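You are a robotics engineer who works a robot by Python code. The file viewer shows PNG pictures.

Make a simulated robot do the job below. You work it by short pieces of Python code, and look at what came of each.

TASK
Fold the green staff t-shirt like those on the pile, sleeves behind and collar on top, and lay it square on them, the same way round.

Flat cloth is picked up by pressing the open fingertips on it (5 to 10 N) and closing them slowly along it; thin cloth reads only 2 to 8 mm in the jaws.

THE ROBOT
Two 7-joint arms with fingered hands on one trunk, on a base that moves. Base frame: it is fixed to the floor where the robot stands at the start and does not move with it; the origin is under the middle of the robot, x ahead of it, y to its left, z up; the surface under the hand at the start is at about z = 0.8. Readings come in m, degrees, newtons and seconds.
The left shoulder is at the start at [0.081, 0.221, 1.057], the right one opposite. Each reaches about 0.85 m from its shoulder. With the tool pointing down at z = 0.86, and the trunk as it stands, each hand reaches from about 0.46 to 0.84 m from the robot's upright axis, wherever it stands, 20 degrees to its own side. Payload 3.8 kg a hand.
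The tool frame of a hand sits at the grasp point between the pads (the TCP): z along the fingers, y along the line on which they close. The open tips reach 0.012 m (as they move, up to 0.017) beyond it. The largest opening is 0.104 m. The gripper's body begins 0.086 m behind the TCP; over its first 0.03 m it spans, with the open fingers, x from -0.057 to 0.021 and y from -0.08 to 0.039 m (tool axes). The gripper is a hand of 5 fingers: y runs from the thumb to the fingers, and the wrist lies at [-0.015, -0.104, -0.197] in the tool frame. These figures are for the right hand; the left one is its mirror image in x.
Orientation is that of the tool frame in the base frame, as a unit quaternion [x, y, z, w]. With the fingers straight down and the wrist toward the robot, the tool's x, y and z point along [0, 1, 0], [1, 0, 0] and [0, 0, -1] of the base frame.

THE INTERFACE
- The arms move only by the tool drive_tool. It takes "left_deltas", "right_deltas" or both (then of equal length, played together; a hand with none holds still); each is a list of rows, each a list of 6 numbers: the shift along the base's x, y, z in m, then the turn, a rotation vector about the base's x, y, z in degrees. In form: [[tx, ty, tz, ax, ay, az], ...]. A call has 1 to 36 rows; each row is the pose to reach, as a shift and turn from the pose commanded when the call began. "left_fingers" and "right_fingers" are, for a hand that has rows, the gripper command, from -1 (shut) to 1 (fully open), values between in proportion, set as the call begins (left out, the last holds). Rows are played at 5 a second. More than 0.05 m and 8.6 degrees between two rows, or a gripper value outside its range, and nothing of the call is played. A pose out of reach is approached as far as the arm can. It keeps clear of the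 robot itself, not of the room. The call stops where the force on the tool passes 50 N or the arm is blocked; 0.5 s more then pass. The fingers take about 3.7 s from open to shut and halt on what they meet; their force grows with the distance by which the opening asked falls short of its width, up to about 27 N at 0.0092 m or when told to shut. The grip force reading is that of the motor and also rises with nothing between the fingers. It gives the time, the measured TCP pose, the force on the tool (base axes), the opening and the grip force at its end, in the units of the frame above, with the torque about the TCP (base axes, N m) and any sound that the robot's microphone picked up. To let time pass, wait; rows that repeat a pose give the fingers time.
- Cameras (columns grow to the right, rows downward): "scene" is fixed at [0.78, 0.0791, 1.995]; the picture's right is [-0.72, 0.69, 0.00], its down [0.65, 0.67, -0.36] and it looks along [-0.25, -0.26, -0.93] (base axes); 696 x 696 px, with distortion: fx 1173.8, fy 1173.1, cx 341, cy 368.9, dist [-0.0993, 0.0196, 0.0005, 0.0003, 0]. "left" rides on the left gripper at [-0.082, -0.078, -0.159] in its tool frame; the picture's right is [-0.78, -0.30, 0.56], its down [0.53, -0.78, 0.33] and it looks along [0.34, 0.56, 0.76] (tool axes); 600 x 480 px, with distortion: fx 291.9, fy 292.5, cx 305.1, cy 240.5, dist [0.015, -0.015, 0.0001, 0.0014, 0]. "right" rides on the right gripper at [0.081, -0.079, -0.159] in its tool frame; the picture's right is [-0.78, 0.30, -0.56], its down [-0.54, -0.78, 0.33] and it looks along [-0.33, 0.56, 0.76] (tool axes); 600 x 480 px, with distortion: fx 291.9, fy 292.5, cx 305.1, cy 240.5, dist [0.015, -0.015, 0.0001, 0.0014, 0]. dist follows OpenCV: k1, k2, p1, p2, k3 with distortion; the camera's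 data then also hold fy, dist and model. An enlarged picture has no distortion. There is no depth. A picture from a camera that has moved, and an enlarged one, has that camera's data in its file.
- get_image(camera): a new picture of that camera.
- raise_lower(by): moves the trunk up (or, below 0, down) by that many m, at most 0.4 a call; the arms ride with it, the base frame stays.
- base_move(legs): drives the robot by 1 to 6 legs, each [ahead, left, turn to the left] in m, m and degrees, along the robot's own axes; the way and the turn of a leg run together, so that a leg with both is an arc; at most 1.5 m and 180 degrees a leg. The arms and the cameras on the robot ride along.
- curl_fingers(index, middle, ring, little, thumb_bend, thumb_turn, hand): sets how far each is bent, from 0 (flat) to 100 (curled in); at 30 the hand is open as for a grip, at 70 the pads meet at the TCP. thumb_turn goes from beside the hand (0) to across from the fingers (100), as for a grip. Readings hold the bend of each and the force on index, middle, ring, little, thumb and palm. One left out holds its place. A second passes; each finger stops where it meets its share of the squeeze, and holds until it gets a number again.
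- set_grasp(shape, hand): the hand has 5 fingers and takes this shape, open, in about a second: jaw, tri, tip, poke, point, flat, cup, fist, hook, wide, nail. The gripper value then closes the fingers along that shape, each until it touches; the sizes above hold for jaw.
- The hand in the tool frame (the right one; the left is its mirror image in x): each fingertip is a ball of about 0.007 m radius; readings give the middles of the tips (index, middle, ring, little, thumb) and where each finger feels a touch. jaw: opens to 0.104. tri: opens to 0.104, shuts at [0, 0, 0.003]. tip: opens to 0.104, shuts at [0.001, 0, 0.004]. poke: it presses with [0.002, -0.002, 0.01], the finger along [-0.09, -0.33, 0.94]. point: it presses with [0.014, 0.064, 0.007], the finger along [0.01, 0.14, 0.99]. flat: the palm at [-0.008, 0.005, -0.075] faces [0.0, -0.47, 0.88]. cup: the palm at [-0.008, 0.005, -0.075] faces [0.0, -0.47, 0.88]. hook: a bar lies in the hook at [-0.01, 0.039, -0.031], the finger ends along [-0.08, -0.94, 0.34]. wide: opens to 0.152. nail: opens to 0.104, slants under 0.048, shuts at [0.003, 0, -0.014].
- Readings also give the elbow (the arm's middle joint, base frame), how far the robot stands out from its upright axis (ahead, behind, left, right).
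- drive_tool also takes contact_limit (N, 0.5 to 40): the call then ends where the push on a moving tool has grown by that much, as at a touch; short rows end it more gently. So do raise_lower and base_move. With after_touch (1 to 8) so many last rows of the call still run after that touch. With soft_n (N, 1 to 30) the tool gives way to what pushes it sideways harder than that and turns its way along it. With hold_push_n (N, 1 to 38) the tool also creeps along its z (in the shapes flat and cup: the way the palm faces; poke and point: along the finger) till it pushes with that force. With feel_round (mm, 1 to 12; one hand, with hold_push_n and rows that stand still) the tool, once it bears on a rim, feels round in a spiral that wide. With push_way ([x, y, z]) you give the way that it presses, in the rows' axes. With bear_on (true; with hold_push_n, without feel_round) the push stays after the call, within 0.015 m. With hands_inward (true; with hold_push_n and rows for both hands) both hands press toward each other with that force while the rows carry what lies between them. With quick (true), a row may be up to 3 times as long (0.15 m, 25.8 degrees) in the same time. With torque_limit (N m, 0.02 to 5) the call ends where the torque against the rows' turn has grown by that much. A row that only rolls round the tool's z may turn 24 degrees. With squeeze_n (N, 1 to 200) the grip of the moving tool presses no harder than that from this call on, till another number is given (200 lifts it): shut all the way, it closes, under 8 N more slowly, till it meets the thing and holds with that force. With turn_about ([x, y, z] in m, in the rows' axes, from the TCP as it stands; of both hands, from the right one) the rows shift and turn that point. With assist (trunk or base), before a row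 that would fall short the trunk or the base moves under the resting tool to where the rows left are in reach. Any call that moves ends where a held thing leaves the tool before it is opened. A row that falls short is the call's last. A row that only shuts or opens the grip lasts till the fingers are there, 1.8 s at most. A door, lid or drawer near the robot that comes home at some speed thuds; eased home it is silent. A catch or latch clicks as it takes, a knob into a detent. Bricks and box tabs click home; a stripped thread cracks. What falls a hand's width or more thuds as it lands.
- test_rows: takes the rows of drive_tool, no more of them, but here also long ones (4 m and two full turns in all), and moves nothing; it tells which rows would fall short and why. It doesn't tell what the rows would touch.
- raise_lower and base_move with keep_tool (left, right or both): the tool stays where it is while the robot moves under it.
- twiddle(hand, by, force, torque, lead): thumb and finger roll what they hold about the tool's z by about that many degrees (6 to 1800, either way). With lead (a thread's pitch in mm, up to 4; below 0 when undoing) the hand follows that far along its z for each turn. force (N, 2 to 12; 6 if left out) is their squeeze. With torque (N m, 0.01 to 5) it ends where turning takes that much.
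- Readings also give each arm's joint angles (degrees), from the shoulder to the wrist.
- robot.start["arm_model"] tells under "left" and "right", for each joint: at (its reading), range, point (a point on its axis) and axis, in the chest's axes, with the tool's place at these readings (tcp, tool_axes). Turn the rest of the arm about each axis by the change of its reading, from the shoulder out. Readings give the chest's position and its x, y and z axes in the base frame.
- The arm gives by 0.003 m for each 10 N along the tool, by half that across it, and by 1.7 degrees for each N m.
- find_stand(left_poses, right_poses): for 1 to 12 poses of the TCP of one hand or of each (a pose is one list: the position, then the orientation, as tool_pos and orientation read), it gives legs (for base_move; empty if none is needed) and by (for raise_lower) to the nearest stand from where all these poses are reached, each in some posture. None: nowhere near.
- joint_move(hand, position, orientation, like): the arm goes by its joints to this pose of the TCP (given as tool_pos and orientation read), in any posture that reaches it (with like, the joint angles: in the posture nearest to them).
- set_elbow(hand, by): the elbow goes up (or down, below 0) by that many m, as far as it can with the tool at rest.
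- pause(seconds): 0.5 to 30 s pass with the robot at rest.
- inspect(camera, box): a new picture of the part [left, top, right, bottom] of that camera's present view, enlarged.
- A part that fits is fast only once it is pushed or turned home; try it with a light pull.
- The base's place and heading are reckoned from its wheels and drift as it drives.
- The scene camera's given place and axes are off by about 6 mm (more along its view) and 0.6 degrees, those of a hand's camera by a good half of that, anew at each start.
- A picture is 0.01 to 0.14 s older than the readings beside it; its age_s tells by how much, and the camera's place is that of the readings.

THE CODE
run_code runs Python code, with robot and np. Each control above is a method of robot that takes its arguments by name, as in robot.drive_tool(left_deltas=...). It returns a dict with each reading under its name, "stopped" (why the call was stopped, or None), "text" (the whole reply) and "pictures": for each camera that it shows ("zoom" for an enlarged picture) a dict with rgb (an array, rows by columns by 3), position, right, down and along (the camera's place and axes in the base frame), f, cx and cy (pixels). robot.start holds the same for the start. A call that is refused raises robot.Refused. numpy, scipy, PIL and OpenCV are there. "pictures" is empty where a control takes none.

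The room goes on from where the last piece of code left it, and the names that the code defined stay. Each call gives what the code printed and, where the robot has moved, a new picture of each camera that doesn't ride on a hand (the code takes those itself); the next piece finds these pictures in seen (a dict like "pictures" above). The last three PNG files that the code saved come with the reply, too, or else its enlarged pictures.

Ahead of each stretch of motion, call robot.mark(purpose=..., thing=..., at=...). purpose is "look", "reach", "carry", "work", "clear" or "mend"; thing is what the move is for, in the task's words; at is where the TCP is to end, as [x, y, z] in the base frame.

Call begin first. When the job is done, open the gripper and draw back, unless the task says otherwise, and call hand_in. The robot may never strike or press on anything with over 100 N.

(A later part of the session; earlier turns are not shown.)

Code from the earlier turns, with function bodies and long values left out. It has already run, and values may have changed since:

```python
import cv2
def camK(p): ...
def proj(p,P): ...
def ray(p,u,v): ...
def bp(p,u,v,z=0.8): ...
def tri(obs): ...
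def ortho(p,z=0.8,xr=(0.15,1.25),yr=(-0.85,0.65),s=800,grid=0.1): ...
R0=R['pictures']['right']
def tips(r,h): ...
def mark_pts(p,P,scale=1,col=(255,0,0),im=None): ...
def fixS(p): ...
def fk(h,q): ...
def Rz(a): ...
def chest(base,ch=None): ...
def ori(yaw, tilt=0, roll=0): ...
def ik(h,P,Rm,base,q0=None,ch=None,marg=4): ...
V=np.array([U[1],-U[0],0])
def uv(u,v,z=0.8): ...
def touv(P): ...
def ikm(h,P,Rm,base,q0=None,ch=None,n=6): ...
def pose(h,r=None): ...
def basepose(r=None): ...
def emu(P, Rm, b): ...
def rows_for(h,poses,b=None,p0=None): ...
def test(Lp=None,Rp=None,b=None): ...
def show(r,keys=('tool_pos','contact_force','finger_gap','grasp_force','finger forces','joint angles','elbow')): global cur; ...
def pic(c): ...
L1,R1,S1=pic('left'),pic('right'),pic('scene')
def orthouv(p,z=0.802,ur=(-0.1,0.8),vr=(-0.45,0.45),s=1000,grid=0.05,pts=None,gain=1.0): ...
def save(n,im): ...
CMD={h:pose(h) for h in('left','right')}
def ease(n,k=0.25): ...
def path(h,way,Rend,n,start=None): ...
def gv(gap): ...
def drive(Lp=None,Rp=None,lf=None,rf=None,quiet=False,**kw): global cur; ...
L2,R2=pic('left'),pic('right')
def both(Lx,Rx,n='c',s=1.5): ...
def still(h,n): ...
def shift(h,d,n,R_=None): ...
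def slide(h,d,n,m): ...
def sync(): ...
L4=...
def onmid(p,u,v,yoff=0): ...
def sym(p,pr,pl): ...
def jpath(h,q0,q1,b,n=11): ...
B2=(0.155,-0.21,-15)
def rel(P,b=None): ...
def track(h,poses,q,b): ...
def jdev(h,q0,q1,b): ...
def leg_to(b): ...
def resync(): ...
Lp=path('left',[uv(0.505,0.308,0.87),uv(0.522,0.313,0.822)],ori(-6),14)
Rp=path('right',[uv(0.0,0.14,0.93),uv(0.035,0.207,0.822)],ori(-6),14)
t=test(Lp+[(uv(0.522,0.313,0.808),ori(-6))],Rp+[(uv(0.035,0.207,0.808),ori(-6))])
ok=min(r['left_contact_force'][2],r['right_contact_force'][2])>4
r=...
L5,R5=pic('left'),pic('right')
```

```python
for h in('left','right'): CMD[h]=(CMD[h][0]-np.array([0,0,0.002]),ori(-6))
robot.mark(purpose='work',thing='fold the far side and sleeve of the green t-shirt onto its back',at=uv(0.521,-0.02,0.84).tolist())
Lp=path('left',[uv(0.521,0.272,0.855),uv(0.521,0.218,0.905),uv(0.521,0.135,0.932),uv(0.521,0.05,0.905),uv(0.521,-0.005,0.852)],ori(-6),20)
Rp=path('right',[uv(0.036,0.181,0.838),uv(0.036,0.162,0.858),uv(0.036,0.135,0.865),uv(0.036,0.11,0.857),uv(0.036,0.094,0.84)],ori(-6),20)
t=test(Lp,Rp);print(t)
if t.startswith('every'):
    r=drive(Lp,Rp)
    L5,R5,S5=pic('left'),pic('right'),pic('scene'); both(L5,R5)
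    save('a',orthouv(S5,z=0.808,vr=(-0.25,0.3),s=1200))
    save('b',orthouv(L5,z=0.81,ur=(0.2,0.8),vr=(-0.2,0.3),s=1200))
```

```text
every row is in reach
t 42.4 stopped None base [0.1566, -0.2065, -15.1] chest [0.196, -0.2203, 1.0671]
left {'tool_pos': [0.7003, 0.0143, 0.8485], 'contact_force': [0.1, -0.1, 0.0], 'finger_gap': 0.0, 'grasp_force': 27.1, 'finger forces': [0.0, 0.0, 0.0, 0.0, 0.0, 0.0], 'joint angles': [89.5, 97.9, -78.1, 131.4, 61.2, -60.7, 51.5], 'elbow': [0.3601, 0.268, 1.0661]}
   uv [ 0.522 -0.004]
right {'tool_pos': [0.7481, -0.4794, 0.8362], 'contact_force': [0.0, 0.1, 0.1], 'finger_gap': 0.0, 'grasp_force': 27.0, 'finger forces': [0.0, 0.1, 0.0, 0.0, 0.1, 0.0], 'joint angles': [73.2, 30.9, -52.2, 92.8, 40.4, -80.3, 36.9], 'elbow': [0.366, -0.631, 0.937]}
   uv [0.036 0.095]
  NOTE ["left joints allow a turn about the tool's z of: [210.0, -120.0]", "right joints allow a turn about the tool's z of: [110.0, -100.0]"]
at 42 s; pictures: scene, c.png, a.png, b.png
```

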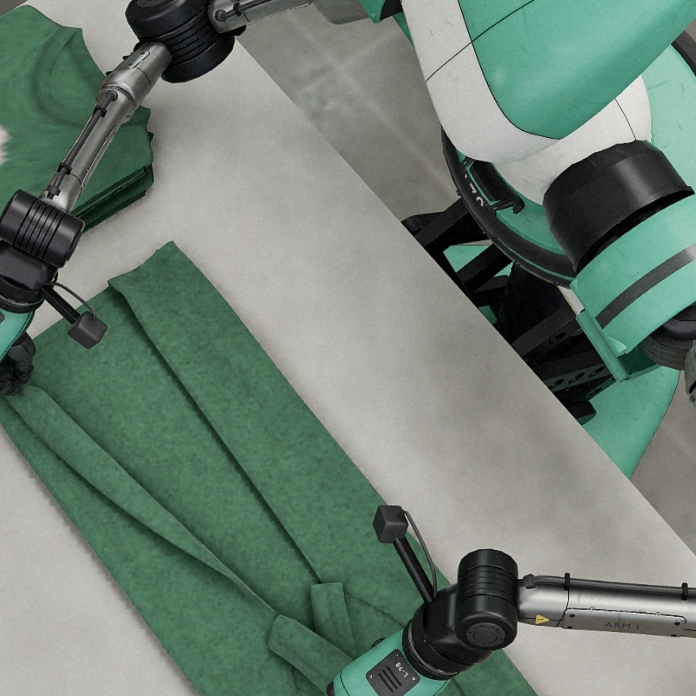

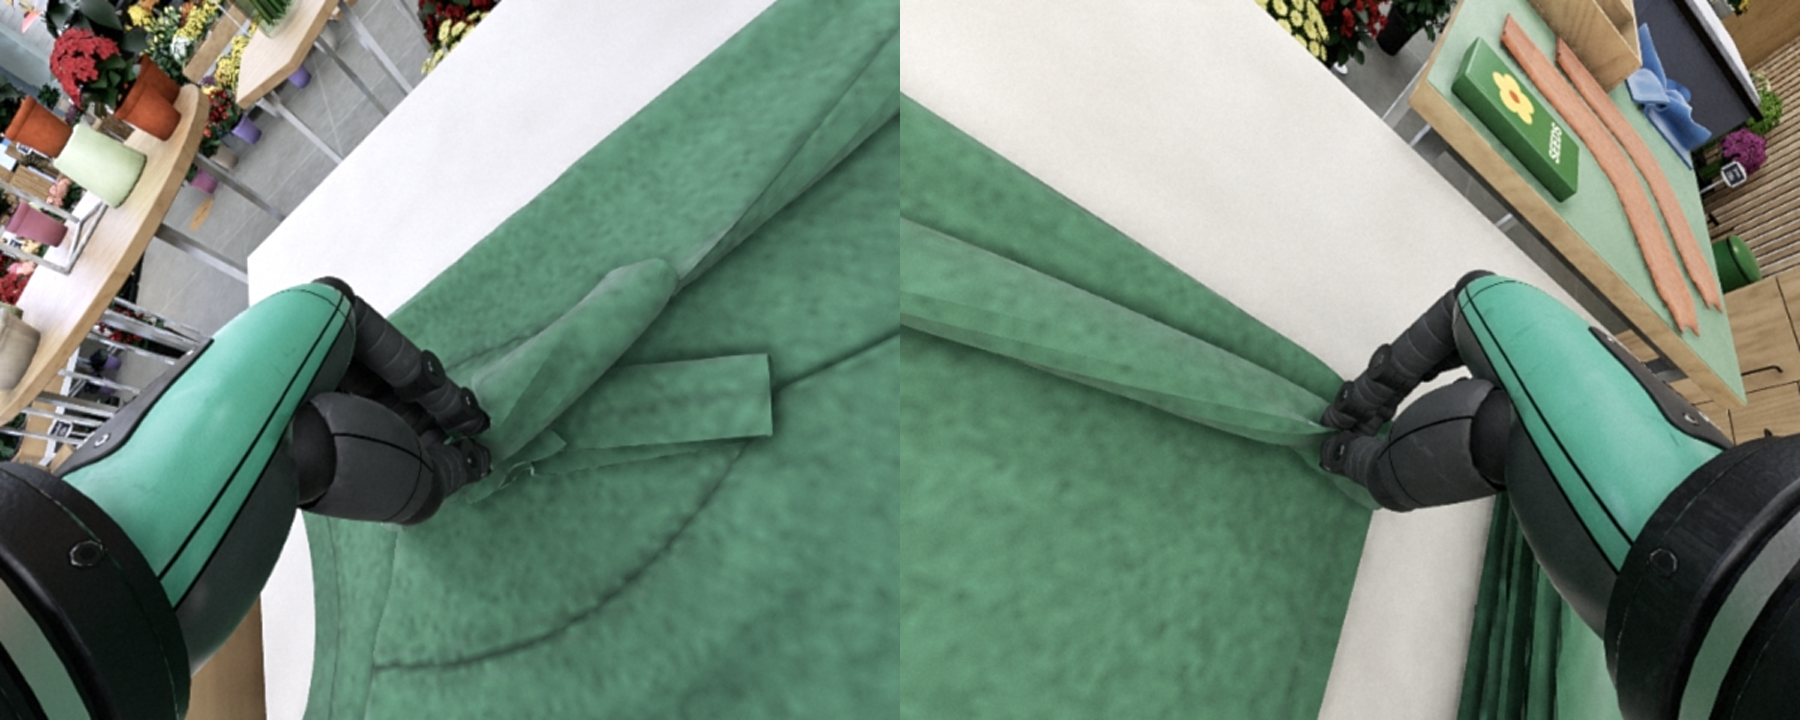

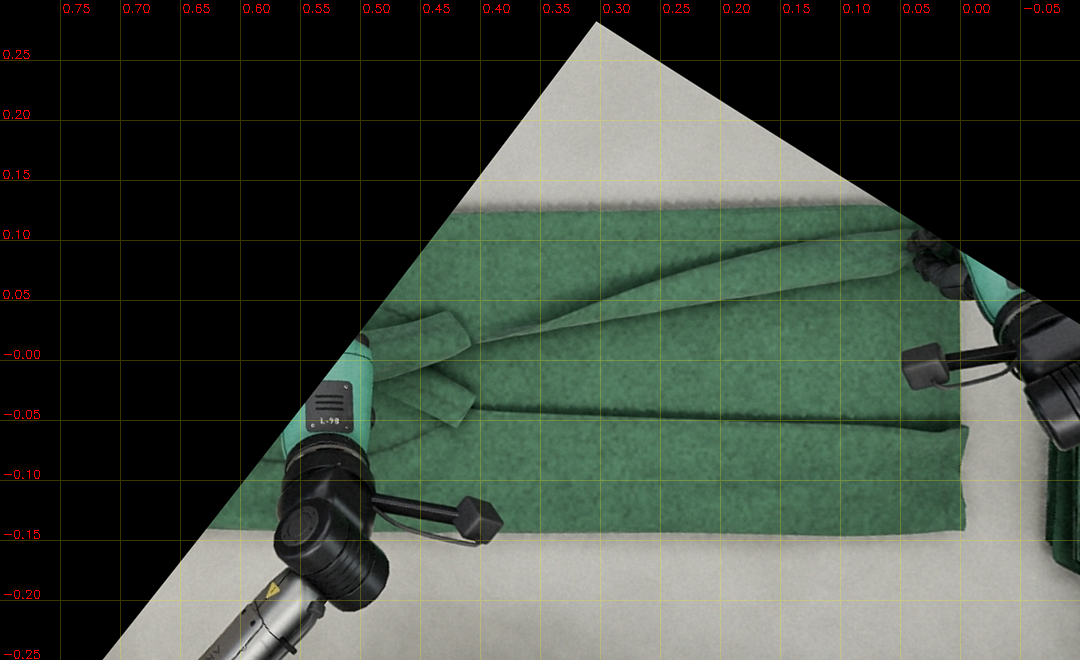

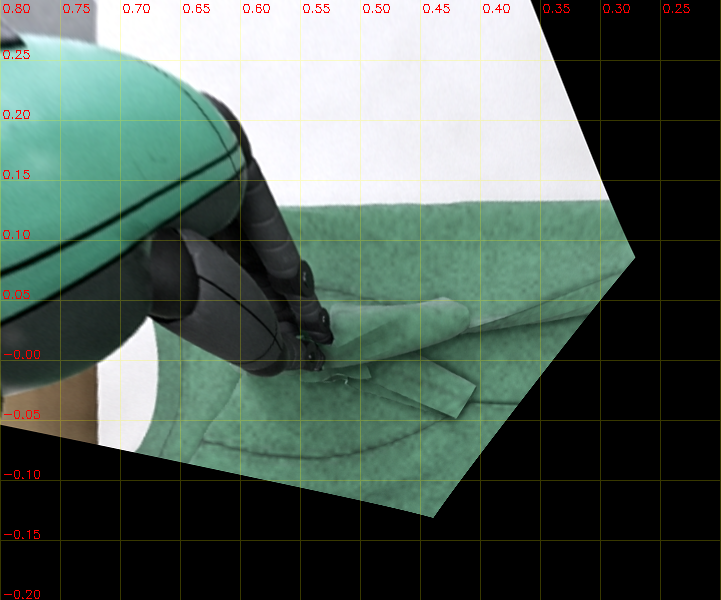

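```python
sync()
r=drive(path('left',[uv(0.521,0.004,0.838)],ori(-6),3),path('right',[uv(0.036,0.094,0.831)],ori(-6),3),quiet=True)
seq=((.002,0),(.004,0),(.007,0),(.011,0),(.016,.001),(.021,.002),(.028,.004),(.034,.012),(.038,.03),(.038,.055),(.036,.08),(.034,.095))
Lp=[(uv(0.521,0.004-d*0.8,0.838+z),ori(-6)) for d,z in seq]
Rp=[(uv(0.036,0.094-d,0.831+z),ori(-6)) for d,z in seq]
t=test(Lp,Rp);print(t)
if t.startswith('every'):
    robot.mark(purpose='clear',thing='far side of the green t-shirt',at=Lp[-1][0].tolist())
    r=drive(Lp,Rp,gv(0.05),gv(0.05))
    L6,R6,S6=pic('left'),pic('right'),pic('scene'); both(L6,R6)
    save('a',orthouv(S6,z=0.808,vr=(-0.25,0.3),s=1200))
    save('b',orthouv(L6,z=0.81,ur=(0.2,0.8),vr=(-0.2,0.3),s=1200))
```

```text
NOTE ["left joints allow a turn about the tool's z of: [210.0, -120.0]", "right joints allow a turn about the tool's z of: [110.0, -100.0]"]
every row is in reach
t 46.5 stopped None base [0.1566, -0.2065, -15.1] chest [0.1958, -0.2202, 1.0674]
left {'tool_pos': [0.6815, 0.0151, 0.9338], 'contact_force': [-0.2, 0.0, 0.0], 'finger_gap': 0.0502, 'grasp_force': 0.1, 'finger forces': [0.0, 0.0, 0.0, 0.0, 0.0, 0.0], 'joint angles': [98.9, 99.5, -70.2, 133.3, 74.5, -73.0, 45.9], 'elbow': [0.3489, 0.2699, 1.07]}
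   uv [ 0.521 -0.023]
right {'tool_pos': [0.713, -0.475, 0.9261], 'contact_force': [-0.2, -0.2, -0.2], 'finger_gap': 0.0493, 'grasp_force': 0.1, 'finger forces': [0.1, 0.0, 0.0, 0.0, 0.0, 0.1], 'joint angles': [78.6, 32.7, -46.6, 101.4, 46.1, -92.7, 38.3], 'elbow': [0.369, -0.6422, 0.964]}
   uv [0.036 0.06 ]
  NOTE ["left joints allow a turn about the tool's z of: [210.0, -60.0]", "right joints allow a turn about the tool's z of: [130.0, -120.0]"]
at 47 s; pictures: scene, c.png, a.png, b.png
```

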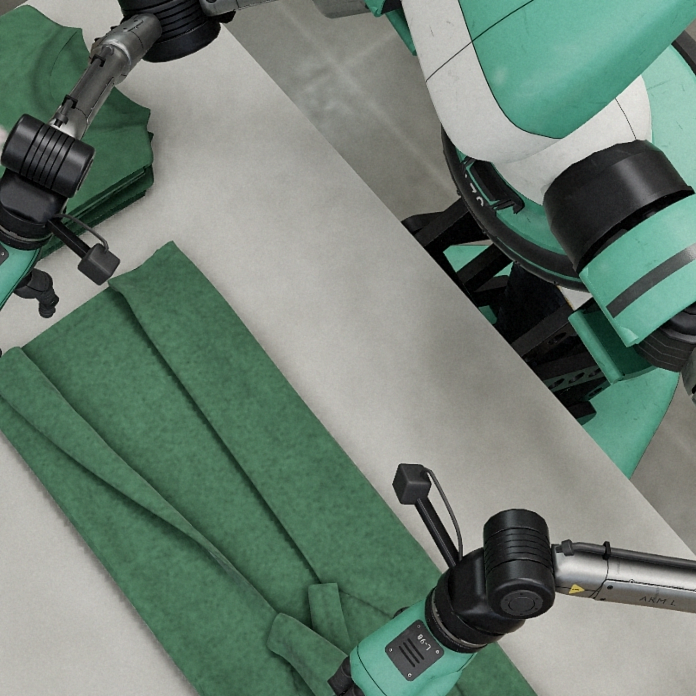

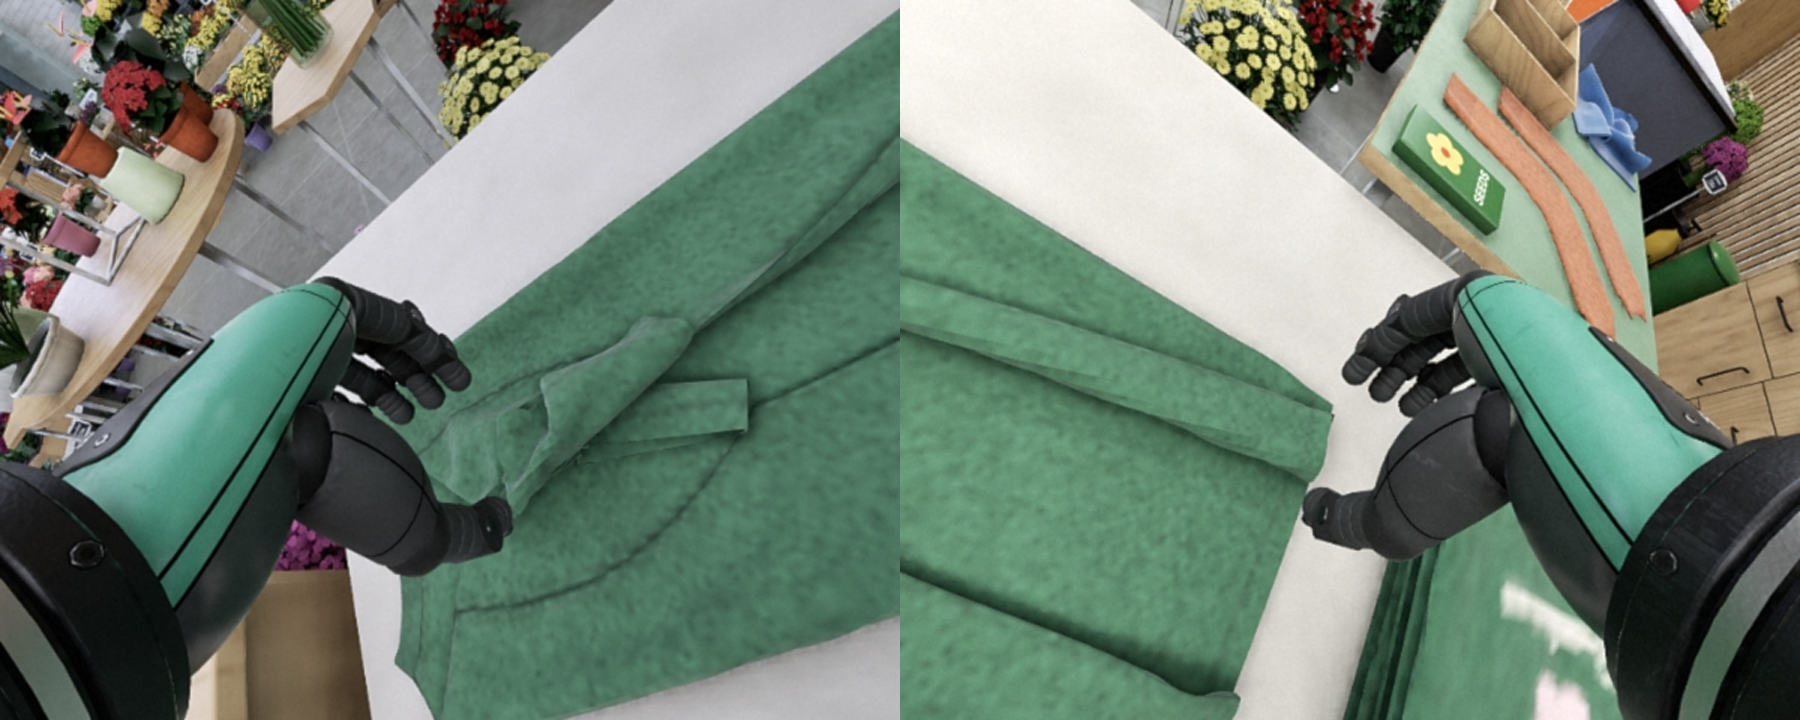

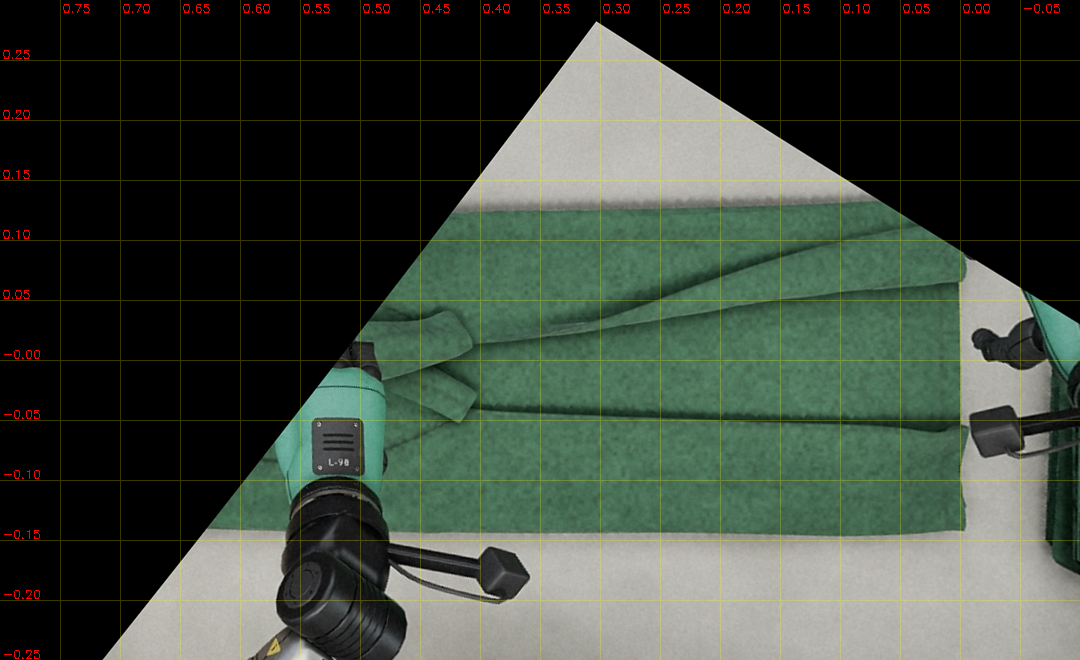

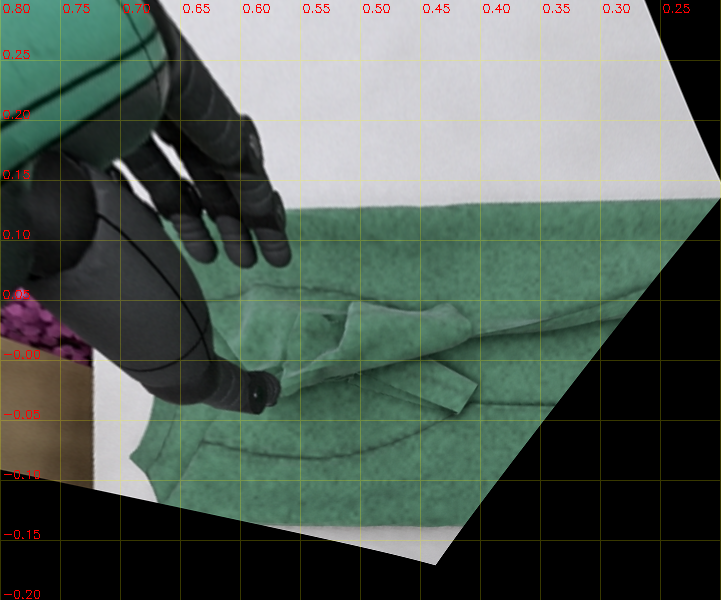

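```python
za=robot.inspect(camera='left',box=[260,190,520,400])['pictures']['zoom']
zb=fixS(robot.inspect(camera='scene',box=[230,546,380,696])['pictures']['zoom'])
zc=robot.inspect(camera='right',box=[130,200,330,480])['pictures']['zoom']
save('a',cv2.resize(za['rgb'],None,fx=2,fy=2,interpolation=cv2.INTER_CUBIC));save('b',zb['rgb']);save('c',cv2.resize(zc['rgb'],None,fx=1.6,fy=1.6,interpolation=cv2.INTER_CUBIC))
```

```text
at 47 s; pictures: a.png, b.png, c.png
```

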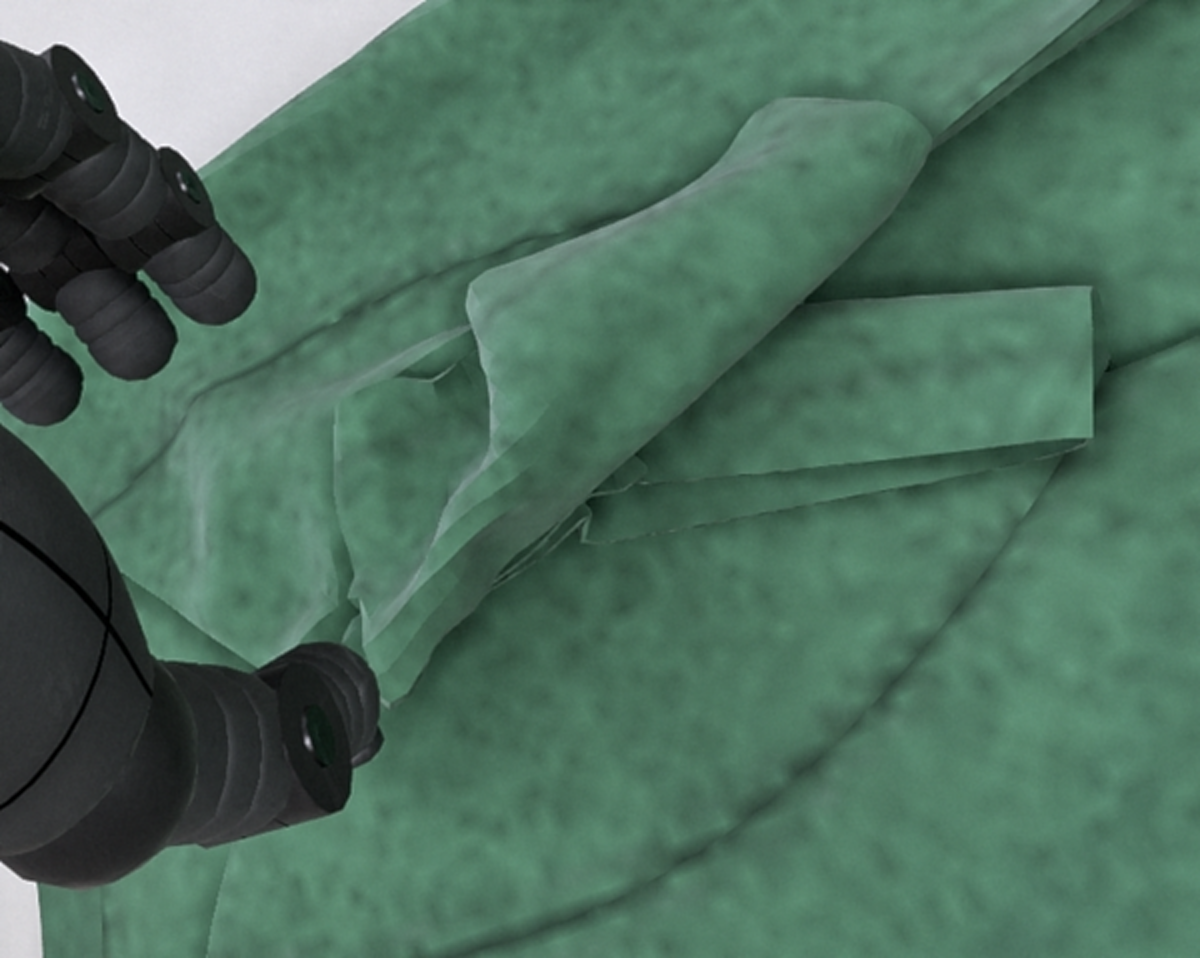

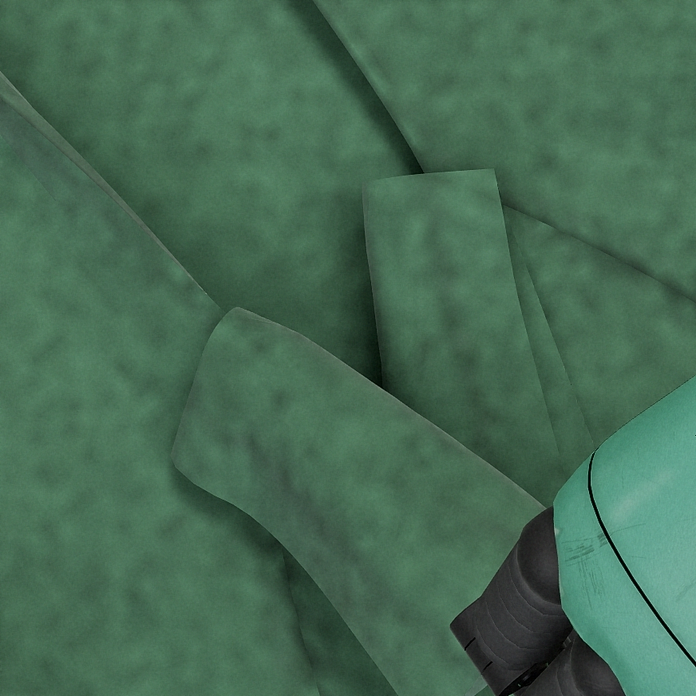

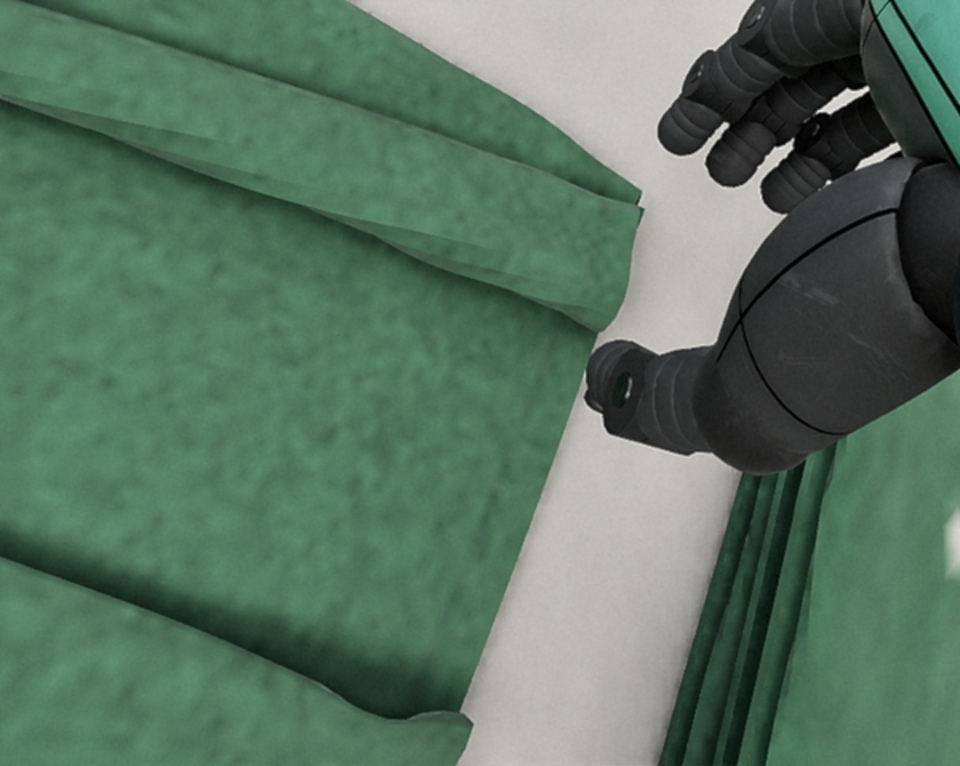

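```python
for n,a,b in (('near cuff corner',(1092,438),(495,169)),('near cuff fold',(1091,287),(364,181)),('far cuff corner',(780,98),(172,462)),('far cuff fold',(915,115),(232,308))):
    X,e=tri([(za,a[0]/2,a[1]/2),(zb,*b)]); print(n,touv(X),round(X[2],3),np.round(e,4))
print('collar near tip',touv(bp(L6,395/1.5,661/1.5,0.803)))
for px in ((640,192),(643,209),(598,332),(472,722)): print(touv(bp(zc,px[0]/1.6,px[1]/1.6,0.81)))
```

```text
near cuff corner [ 0.421 -0.05 ] 0.834 [0.0012 0.0012]
near cuff fold [ 0.405 -0.026] 0.829 [0.0005 0.0005]
far cuff corner [0.427 0.042] 0.818 [0.0003 0.0003]
far cuff fold [0.411 0.013] 0.839 [0.0007 0.0007]
collar near tip [ 0.698 -0.08 ]
[0.004 0.134]
[0.    0.128]
[-0.001  0.073]
[-0.008 -0.047]
at 47 s; pictures: none, as the robot has not moved
```

```python
for o in ([(L4,848.5/1.5,522.5/1.5),(L5,772/1.5,435/1.5),(L6,747/1.5,431.5/1.5)],[(L4,843.5/1.5,447.5/1.5),(L5,767/1.5,354/1.5),(L6,747/1.5,379/1.5)]):
    X,e=tri(o); print(touv(X),round(X[2],3),np.round(e,4))
# dense-ish check: plane sweep of scene against left camera around the sleeves
print('left cabinet leg',touv(bp(L2,603/1.5,615/1.5,0)),'front corner',[ (z,touv(bp(L2,567/1.5,655/1.5,z)).tolist()) for z in (0.1,0.2)])
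print('right cabinet foot',[touv(bp(R1,*px,0)).tolist() for px in ((400,465),(410,345))],[touv(bp(R0,*px,0)).tolist() for px in ((441,478),(443,450))])
X,e=tri([(R1,543,119),(R0,588,194)]); print('cabinet top corner',touv(X),X,e)
X,e=tri([(R1,528,153),(R0,573,227)]); print('handle',touv(X),X,e)
print('pile centre',touv([0.596,-0.7175,0]),'right leg',touv([0.29,-0.83,0]))
```

```text
[ 0.423 -0.054] 0.846 [0.0014 0.0012 0.0024]
[ 0.408 -0.03 ] 0.838 [0.0008 0.0013 0.0021]
left cabinet leg [ 0.791 -0.387] front corner [(0.1, [0.851, -0.425]), (0.2, [0.807, -0.422])]
right cabinet foot [[-1.534, -0.307], [-1.519, 0.282]] [[-1.555, -0.039], [-1.55, 0.09]]
cabinet top corner [-1.412  1.556] [ 2.04972515 -2.07169578  0.87858123] [np.float64(0.0015098314938594766), np.float64(0.0015098314938594992)]
handle [-1.417  1.33 ] [ 1.82488329 -2.05351618  0.77442739] [np.float64(0.0025380086300848255), np.float64(0.0025380086300844148)]
pile centre [-0.217 -0.031] right leg [-0.361 -0.324]
at 47 s; pictures: none, as the robot has not moved
```

```python
YL,YR=-84,72
def bb(u,v,h):
    P=uv(u,v); return (float(P[0]),float(P[1]),h)
print('start',test([(uv(0.3,0.06,0.93),ori(-45)),(uv(0.02,0.10,0.86),ori(YL)),(uv(0.02,0.10,0.81),ori(YL)),(uv(0.12,0.10,0.95),ori(YL)),(uv(0.25,0.10,1.02),ori(YL))],
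  [(uv(0.03,-0.04,0.9),ori(30)),(uv(0.02,-0.118,0.86),ori(YR)),(uv(0.02,-0.118,0.81),ori(YR)),(uv(0.12,-0.118,0.95),ori(YR)),(uv(0.25,-0.118,1.02),ori(YR))]))
for b in (bb(0.35,-0.54,-6),bb(0.34,-0.54,0),bb(0.36,-0.53,-15),bb(0.33,-0.55,8)):
    print(np.round(b,3),test([(uv(0.4,0.10,1.02),ori(YL)),(uv(0.55,0.10,0.95),ori(YL)),(uv(0.66,0.10,0.83),ori(YL)),(uv(0.69,0.10,0.9),ori(YL))],
  [(uv(0.4,-0.118,1.02),ori(YR)),(uv(0.55,-0.118,0.95),ori(YR)),(uv(0.66,-0.118,0.83),ori(YR)),(uv(0.69,-0.118,0.9),ori(YR))],b))
```

```text
start every row is in reach
[ 0.15 -0.1  -6.  ] every row is in reach
[ 0.148 -0.11   0.   ] every row is in reach
[  0.161  -0.092 -15.   ] right hand would fall short: row 3, 4 (row 3: joint 2 at its end (1 is at the shoulder); short by 0.014 m and 0.0 degrees; no clear posture reaches the last pose from here; it does with the base 0.071 m ahead and 0.071 to the left; it does with the tool turned by [14.0, -5.0, 0.0] degrees about the base axes; with assist the robot looks for a place from which the rows are in reach)
[ 0.138 -0.119  8.   ] left hand would fall short: row 1, 2, 3, 4 (row 1: the arm is stretched; short by 0.015 m and 3.0 degrees; no clear posture reaches the last pose from here; it does with the base 0.1 m ahead and 0.0 to the left; it does with the tool turned by [14.0, -27.0, 0.0] degrees about the base axes; with assist the robot looks for a place from which the rows are in reach)
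at 47 s; pictures: scene
```

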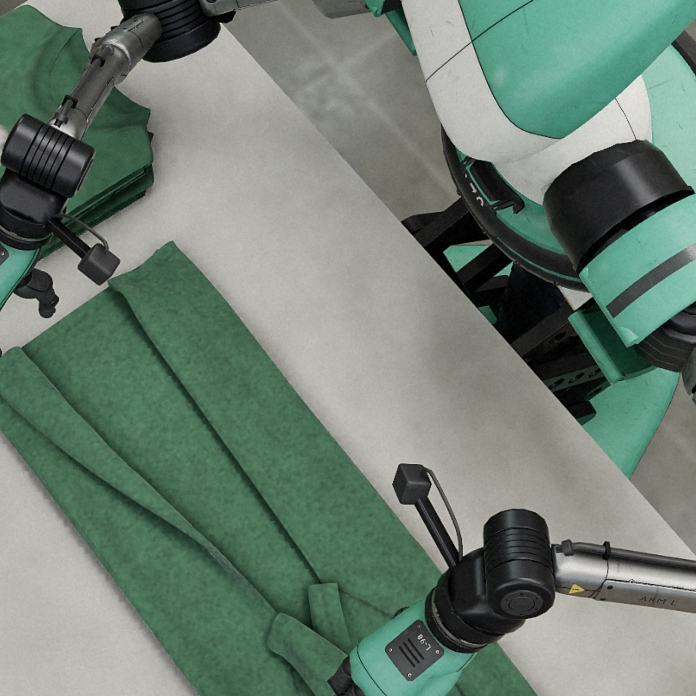

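```python
robot.mark(purpose='reach',thing='near hem corner of the folded-in green t-shirt',at=uv(0.02,-0.116,0.812).tolist())
Rp=path('right',[uv(0.03,-0.05,0.91),uv(0.02,-0.116,0.852)],ori(YR),14)
r=drive(None,Rp,None,gv(0.044))
R7=pic('right'); save('a',cv2.resize(R7['rgb'],None,fx=2,fy=2,interpolation=cv2.INTER_CUBIC))
c=proj(R7,uv(0.5,0.0,0.82))[0]; print(c)
zd=robot.inspect(camera='right',box=[int(c[0]-70),int(max(0,c[1]-56)),int(c[0]+70),int(max(0,c[1]-56))+112])['pictures']['zoom']
save('b',cv2.resize(zd['rgb'],None,fx=2,fy=2,interpolation=cv2.INTER_CUBIC))
```

```text
t 49.8 stopped None base [0.1566, -0.2065, -15.1] chest [0.1958, -0.2202, 1.0675]
left {'tool_pos': [0.6814, 0.0151, 0.9333], 'contact_force': [-0.3, 0.1, 0.0], 'finger_gap': 0.0502, 'grasp_force': 0.0, 'finger forces': [0.0, 0.0, 0.1, 0.0, 0.0, 0.1], 'joint angles': [98.9, 99.5, -70.2, 133.3, 74.5, -73.0, 46.0], 'elbow': [0.3489, 0.2699, 1.07]}
   uv [ 0.521 -0.023]
right {'tool_pos': [0.5367, -0.4727, 0.8525], 'contact_force': [-0.3, -0.3, 0.1], 'finger_gap': 0.0443, 'grasp_force': 0.0, 'finger forces': [0.0, 0.0, 0.1, 0.0, 0.0, 0.1], 'joint angles': [53.6, 57.1, -32.8, 118.5, 96.6, -82.5, -39.5], 'elbow': [0.235, -0.7058, 0.9399]}
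   uv [ 0.02  -0.116]
  NOTE ["right joints allow a turn about the tool's z of: [180.0, -150.0]"]
[384.9489341   45.75535429]
at 50 s; pictures: scene, a.png, b.png
```

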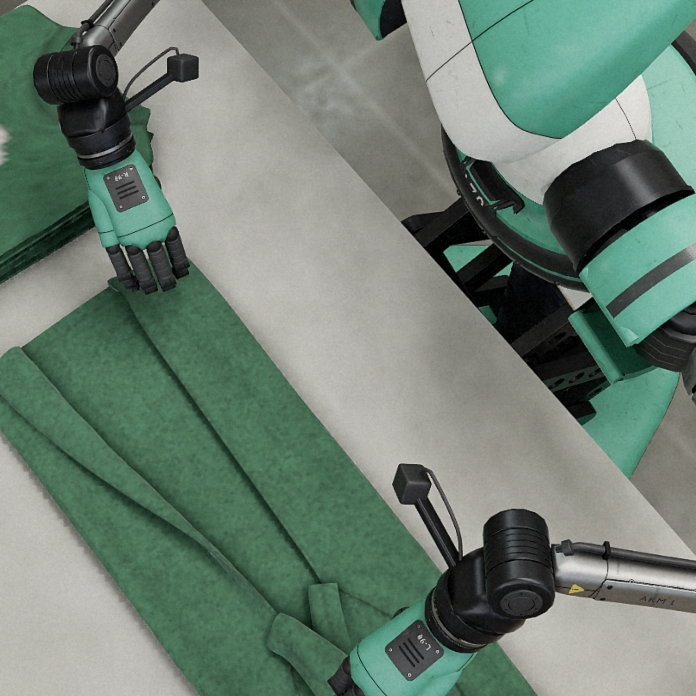

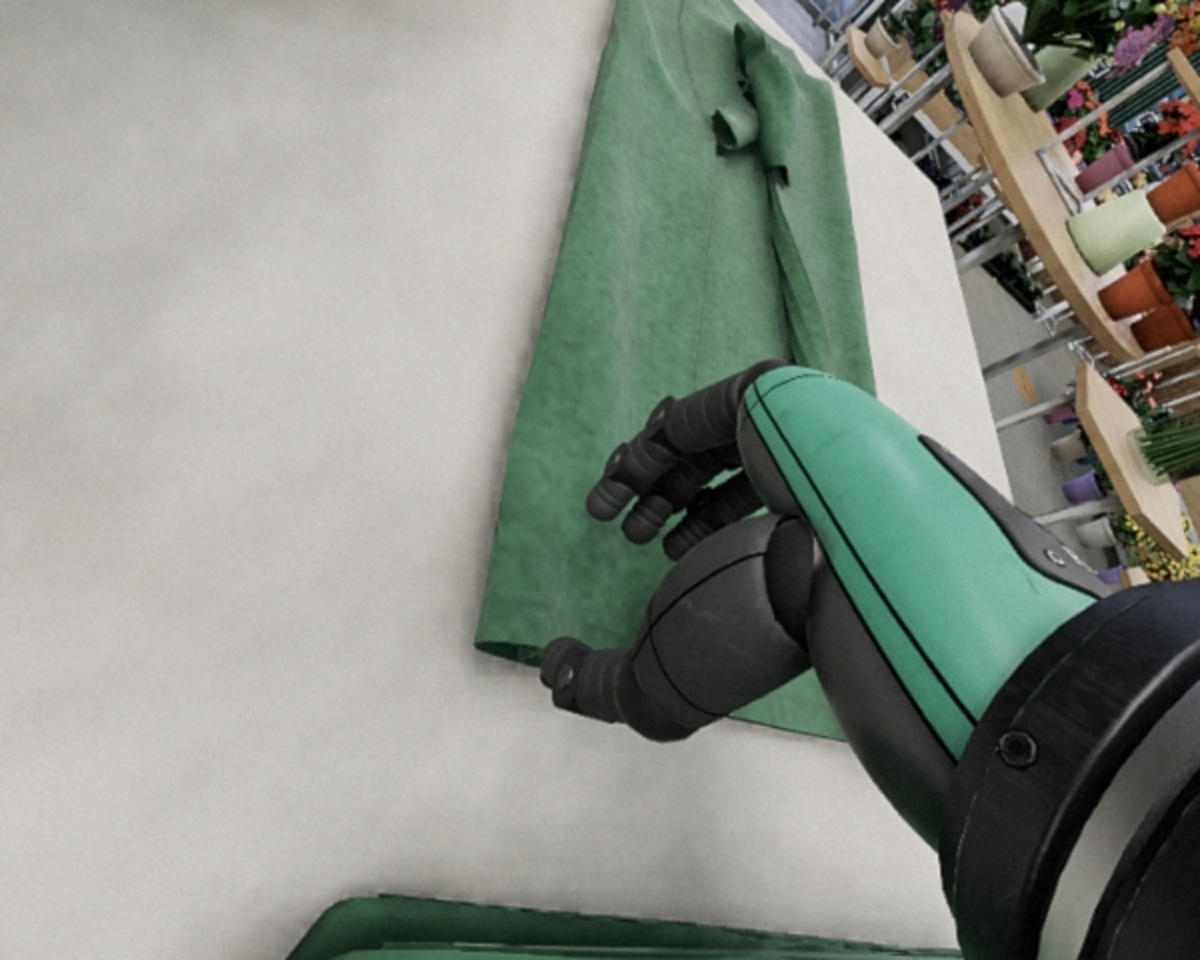

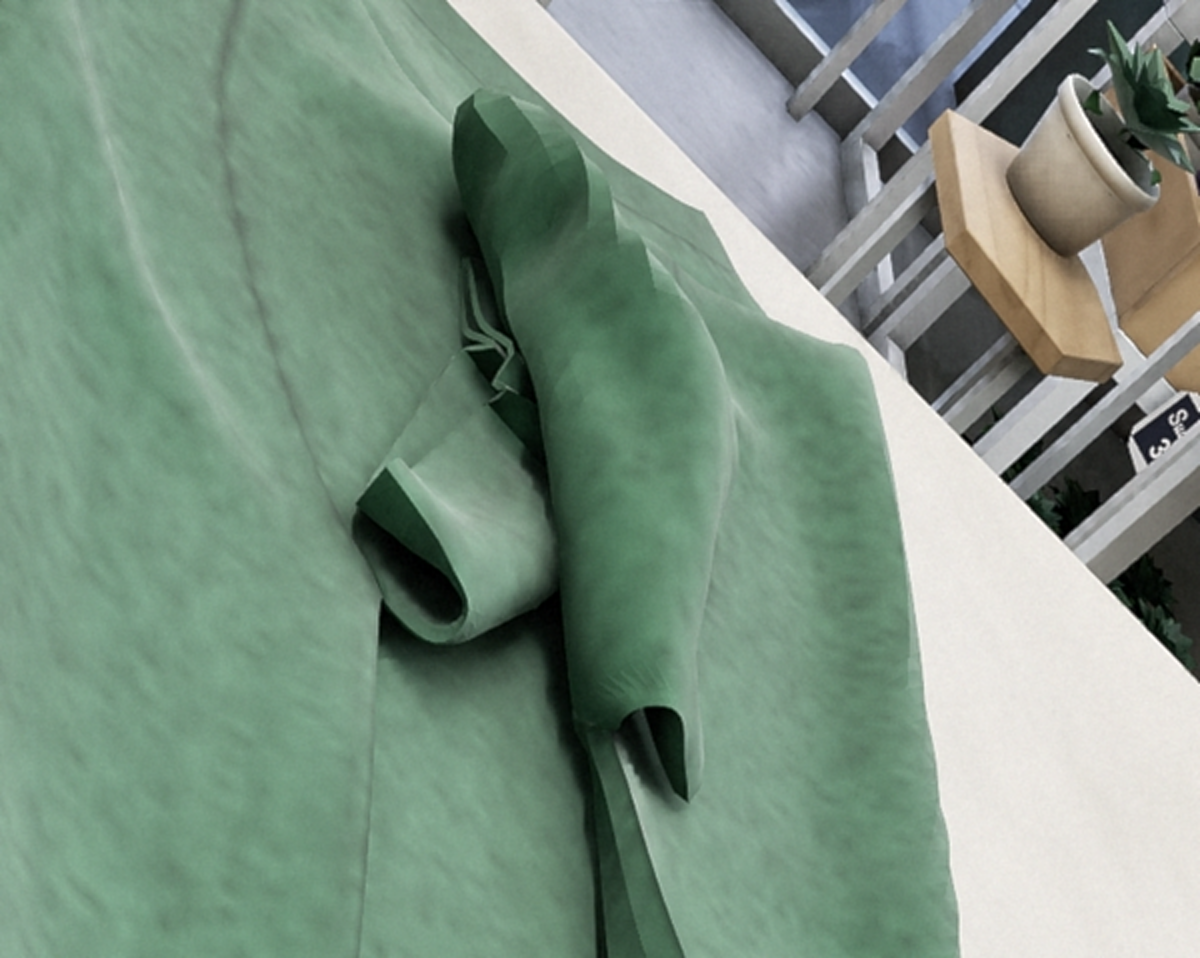

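```python
for n,a,b in (('near cuff corner',(1092,438),(396,459)),('near armpit',(1108,367),(382,598)),('far cuff corner',(780,98),(690,800)),('far armpit',(935,145),(585,730)),('far roll tip',(388,705),(478,90)),('cuff mid',(470,290),(735,410)),('ridge',(492,455),(655,285))):
    X,e=tri([(za,a[0]/2,a[1]/2),(zd,b[0]/2,b[1]/2)]); print(n,touv(X),round(X[2],3),np.round(e,4))
print('far shoulder corner',touv(bp(zd,860/2,352/2,0.815)),'far collar tip',touv(bp(zd,704/2,212/2,0.803)))
```

```text
near cuff corner [ 0.419 -0.049] 0.819 [0.0028 0.0028]
near armpit [ 0.409 -0.037] 0.805 [0.0037 0.0037]
far cuff corner [0.427 0.044] 0.806 [0.0042 0.0042]
far armpit [0.41  0.012] 0.811 [0.0064 0.0064]
far roll tip [ 0.56  -0.037] 0.823 [0.003 0.003]
cuff mid [0.502 0.028] 0.834 [0.0053 0.0053]
ridge [ 0.512 -0.002] 0.835 [0.0005 0.0005]
far shoulder corner [0.637 0.094] far collar tip [0.67  0.054]
at 50 s; pictures: none, as the robot has not moved
```

```python
robot.mark(purpose='reach',thing='hem corners of the folded-in green t-shirt',at=uv(0.023,0.10,0.812).tolist())
Lp=path('left',[uv(0.28,0.06,0.95),uv(0.07,0.098,0.89),uv(0.023,0.10,0.834)],ori(YL),20)
Rp=[CMD['right']]*15+path('right',[uv(0.023,-0.116,0.834)],ori(YR),5)
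t=test(Lp,Rp);print(t)
if t.startswith('every'):
    r=drive(Lp,Rp,gv(0.044),None)
    L8,R8,S8=pic('left'),pic('right'),pic('scene'); both(L8,R8)
    tl=tips(r,'left');tr=tips(r,'right');print([touv(p).tolist() for p in tl],[touv(p).tolist() for p in tr])
    save('a',np.hstack([orthouv(L8,z=0.805,ur=(-0.1,0.2),vr=(-0.05,0.25),s=2000,pts=tl),orthouv(R8,z=0.805,ur=(-0.1,0.2),vr=(-0.25,0.05),s=2000,pts=tr)]))
```

```text
every row is in reach
t 54.3 stopped None base [0.1566, -0.2065, -15.1] chest [0.1956, -0.2203, 1.0678]
left {'tool_pos': [0.7516, -0.4936, 0.8343], 'contact_force': [-0.1, -0.1, -0.1], 'finger_gap': 0.0445, 'grasp_force': 0.0, 'finger forces': [0.0, 0.0, 0.0, 0.0, 0.0, 0.0], 'joint angles': [94.1, -0.2, -72.9, 45.8, 87.5, -61.5, -29.0], 'elbow': [0.5621, -0.1218, 1.0141]}
   uv [0.022 0.1  ]
right {'tool_pos': [0.5373, -0.4703, 0.8337], 'contact_force': [-0.1, -0.2, 0.0], 'finger_gap': 0.0443, 'grasp_force': 0.1, 'finger forces': [0.1, 0.1, 0.0, 0.1, 0.0, 0.0], 'joint angles': [51.5, 56.9, -33.8, 118.3, 94.8, -80.5, -40.6], 'elbow': [0.2311, -0.704, 0.9351]}
   uv [ 0.023 -0.116]
  NOTE ["left joints allow a turn about the tool's z of: [10.0, -100.0]", "right joints allow a turn about the tool's z of: [180.0, -150.0]"]
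[[-0.008, 0.1], [-0.004, 0.117], [-0.002, 0.134], [-0.001, 0.148], [0.051, 0.094]] [[0.052, -0.116], [0.049, -0.098], [0.047, -0.082], [0.045, -0.067], [-0.006, -0.122]]
at 54 s; pictures: scene, c.png, a.png
```

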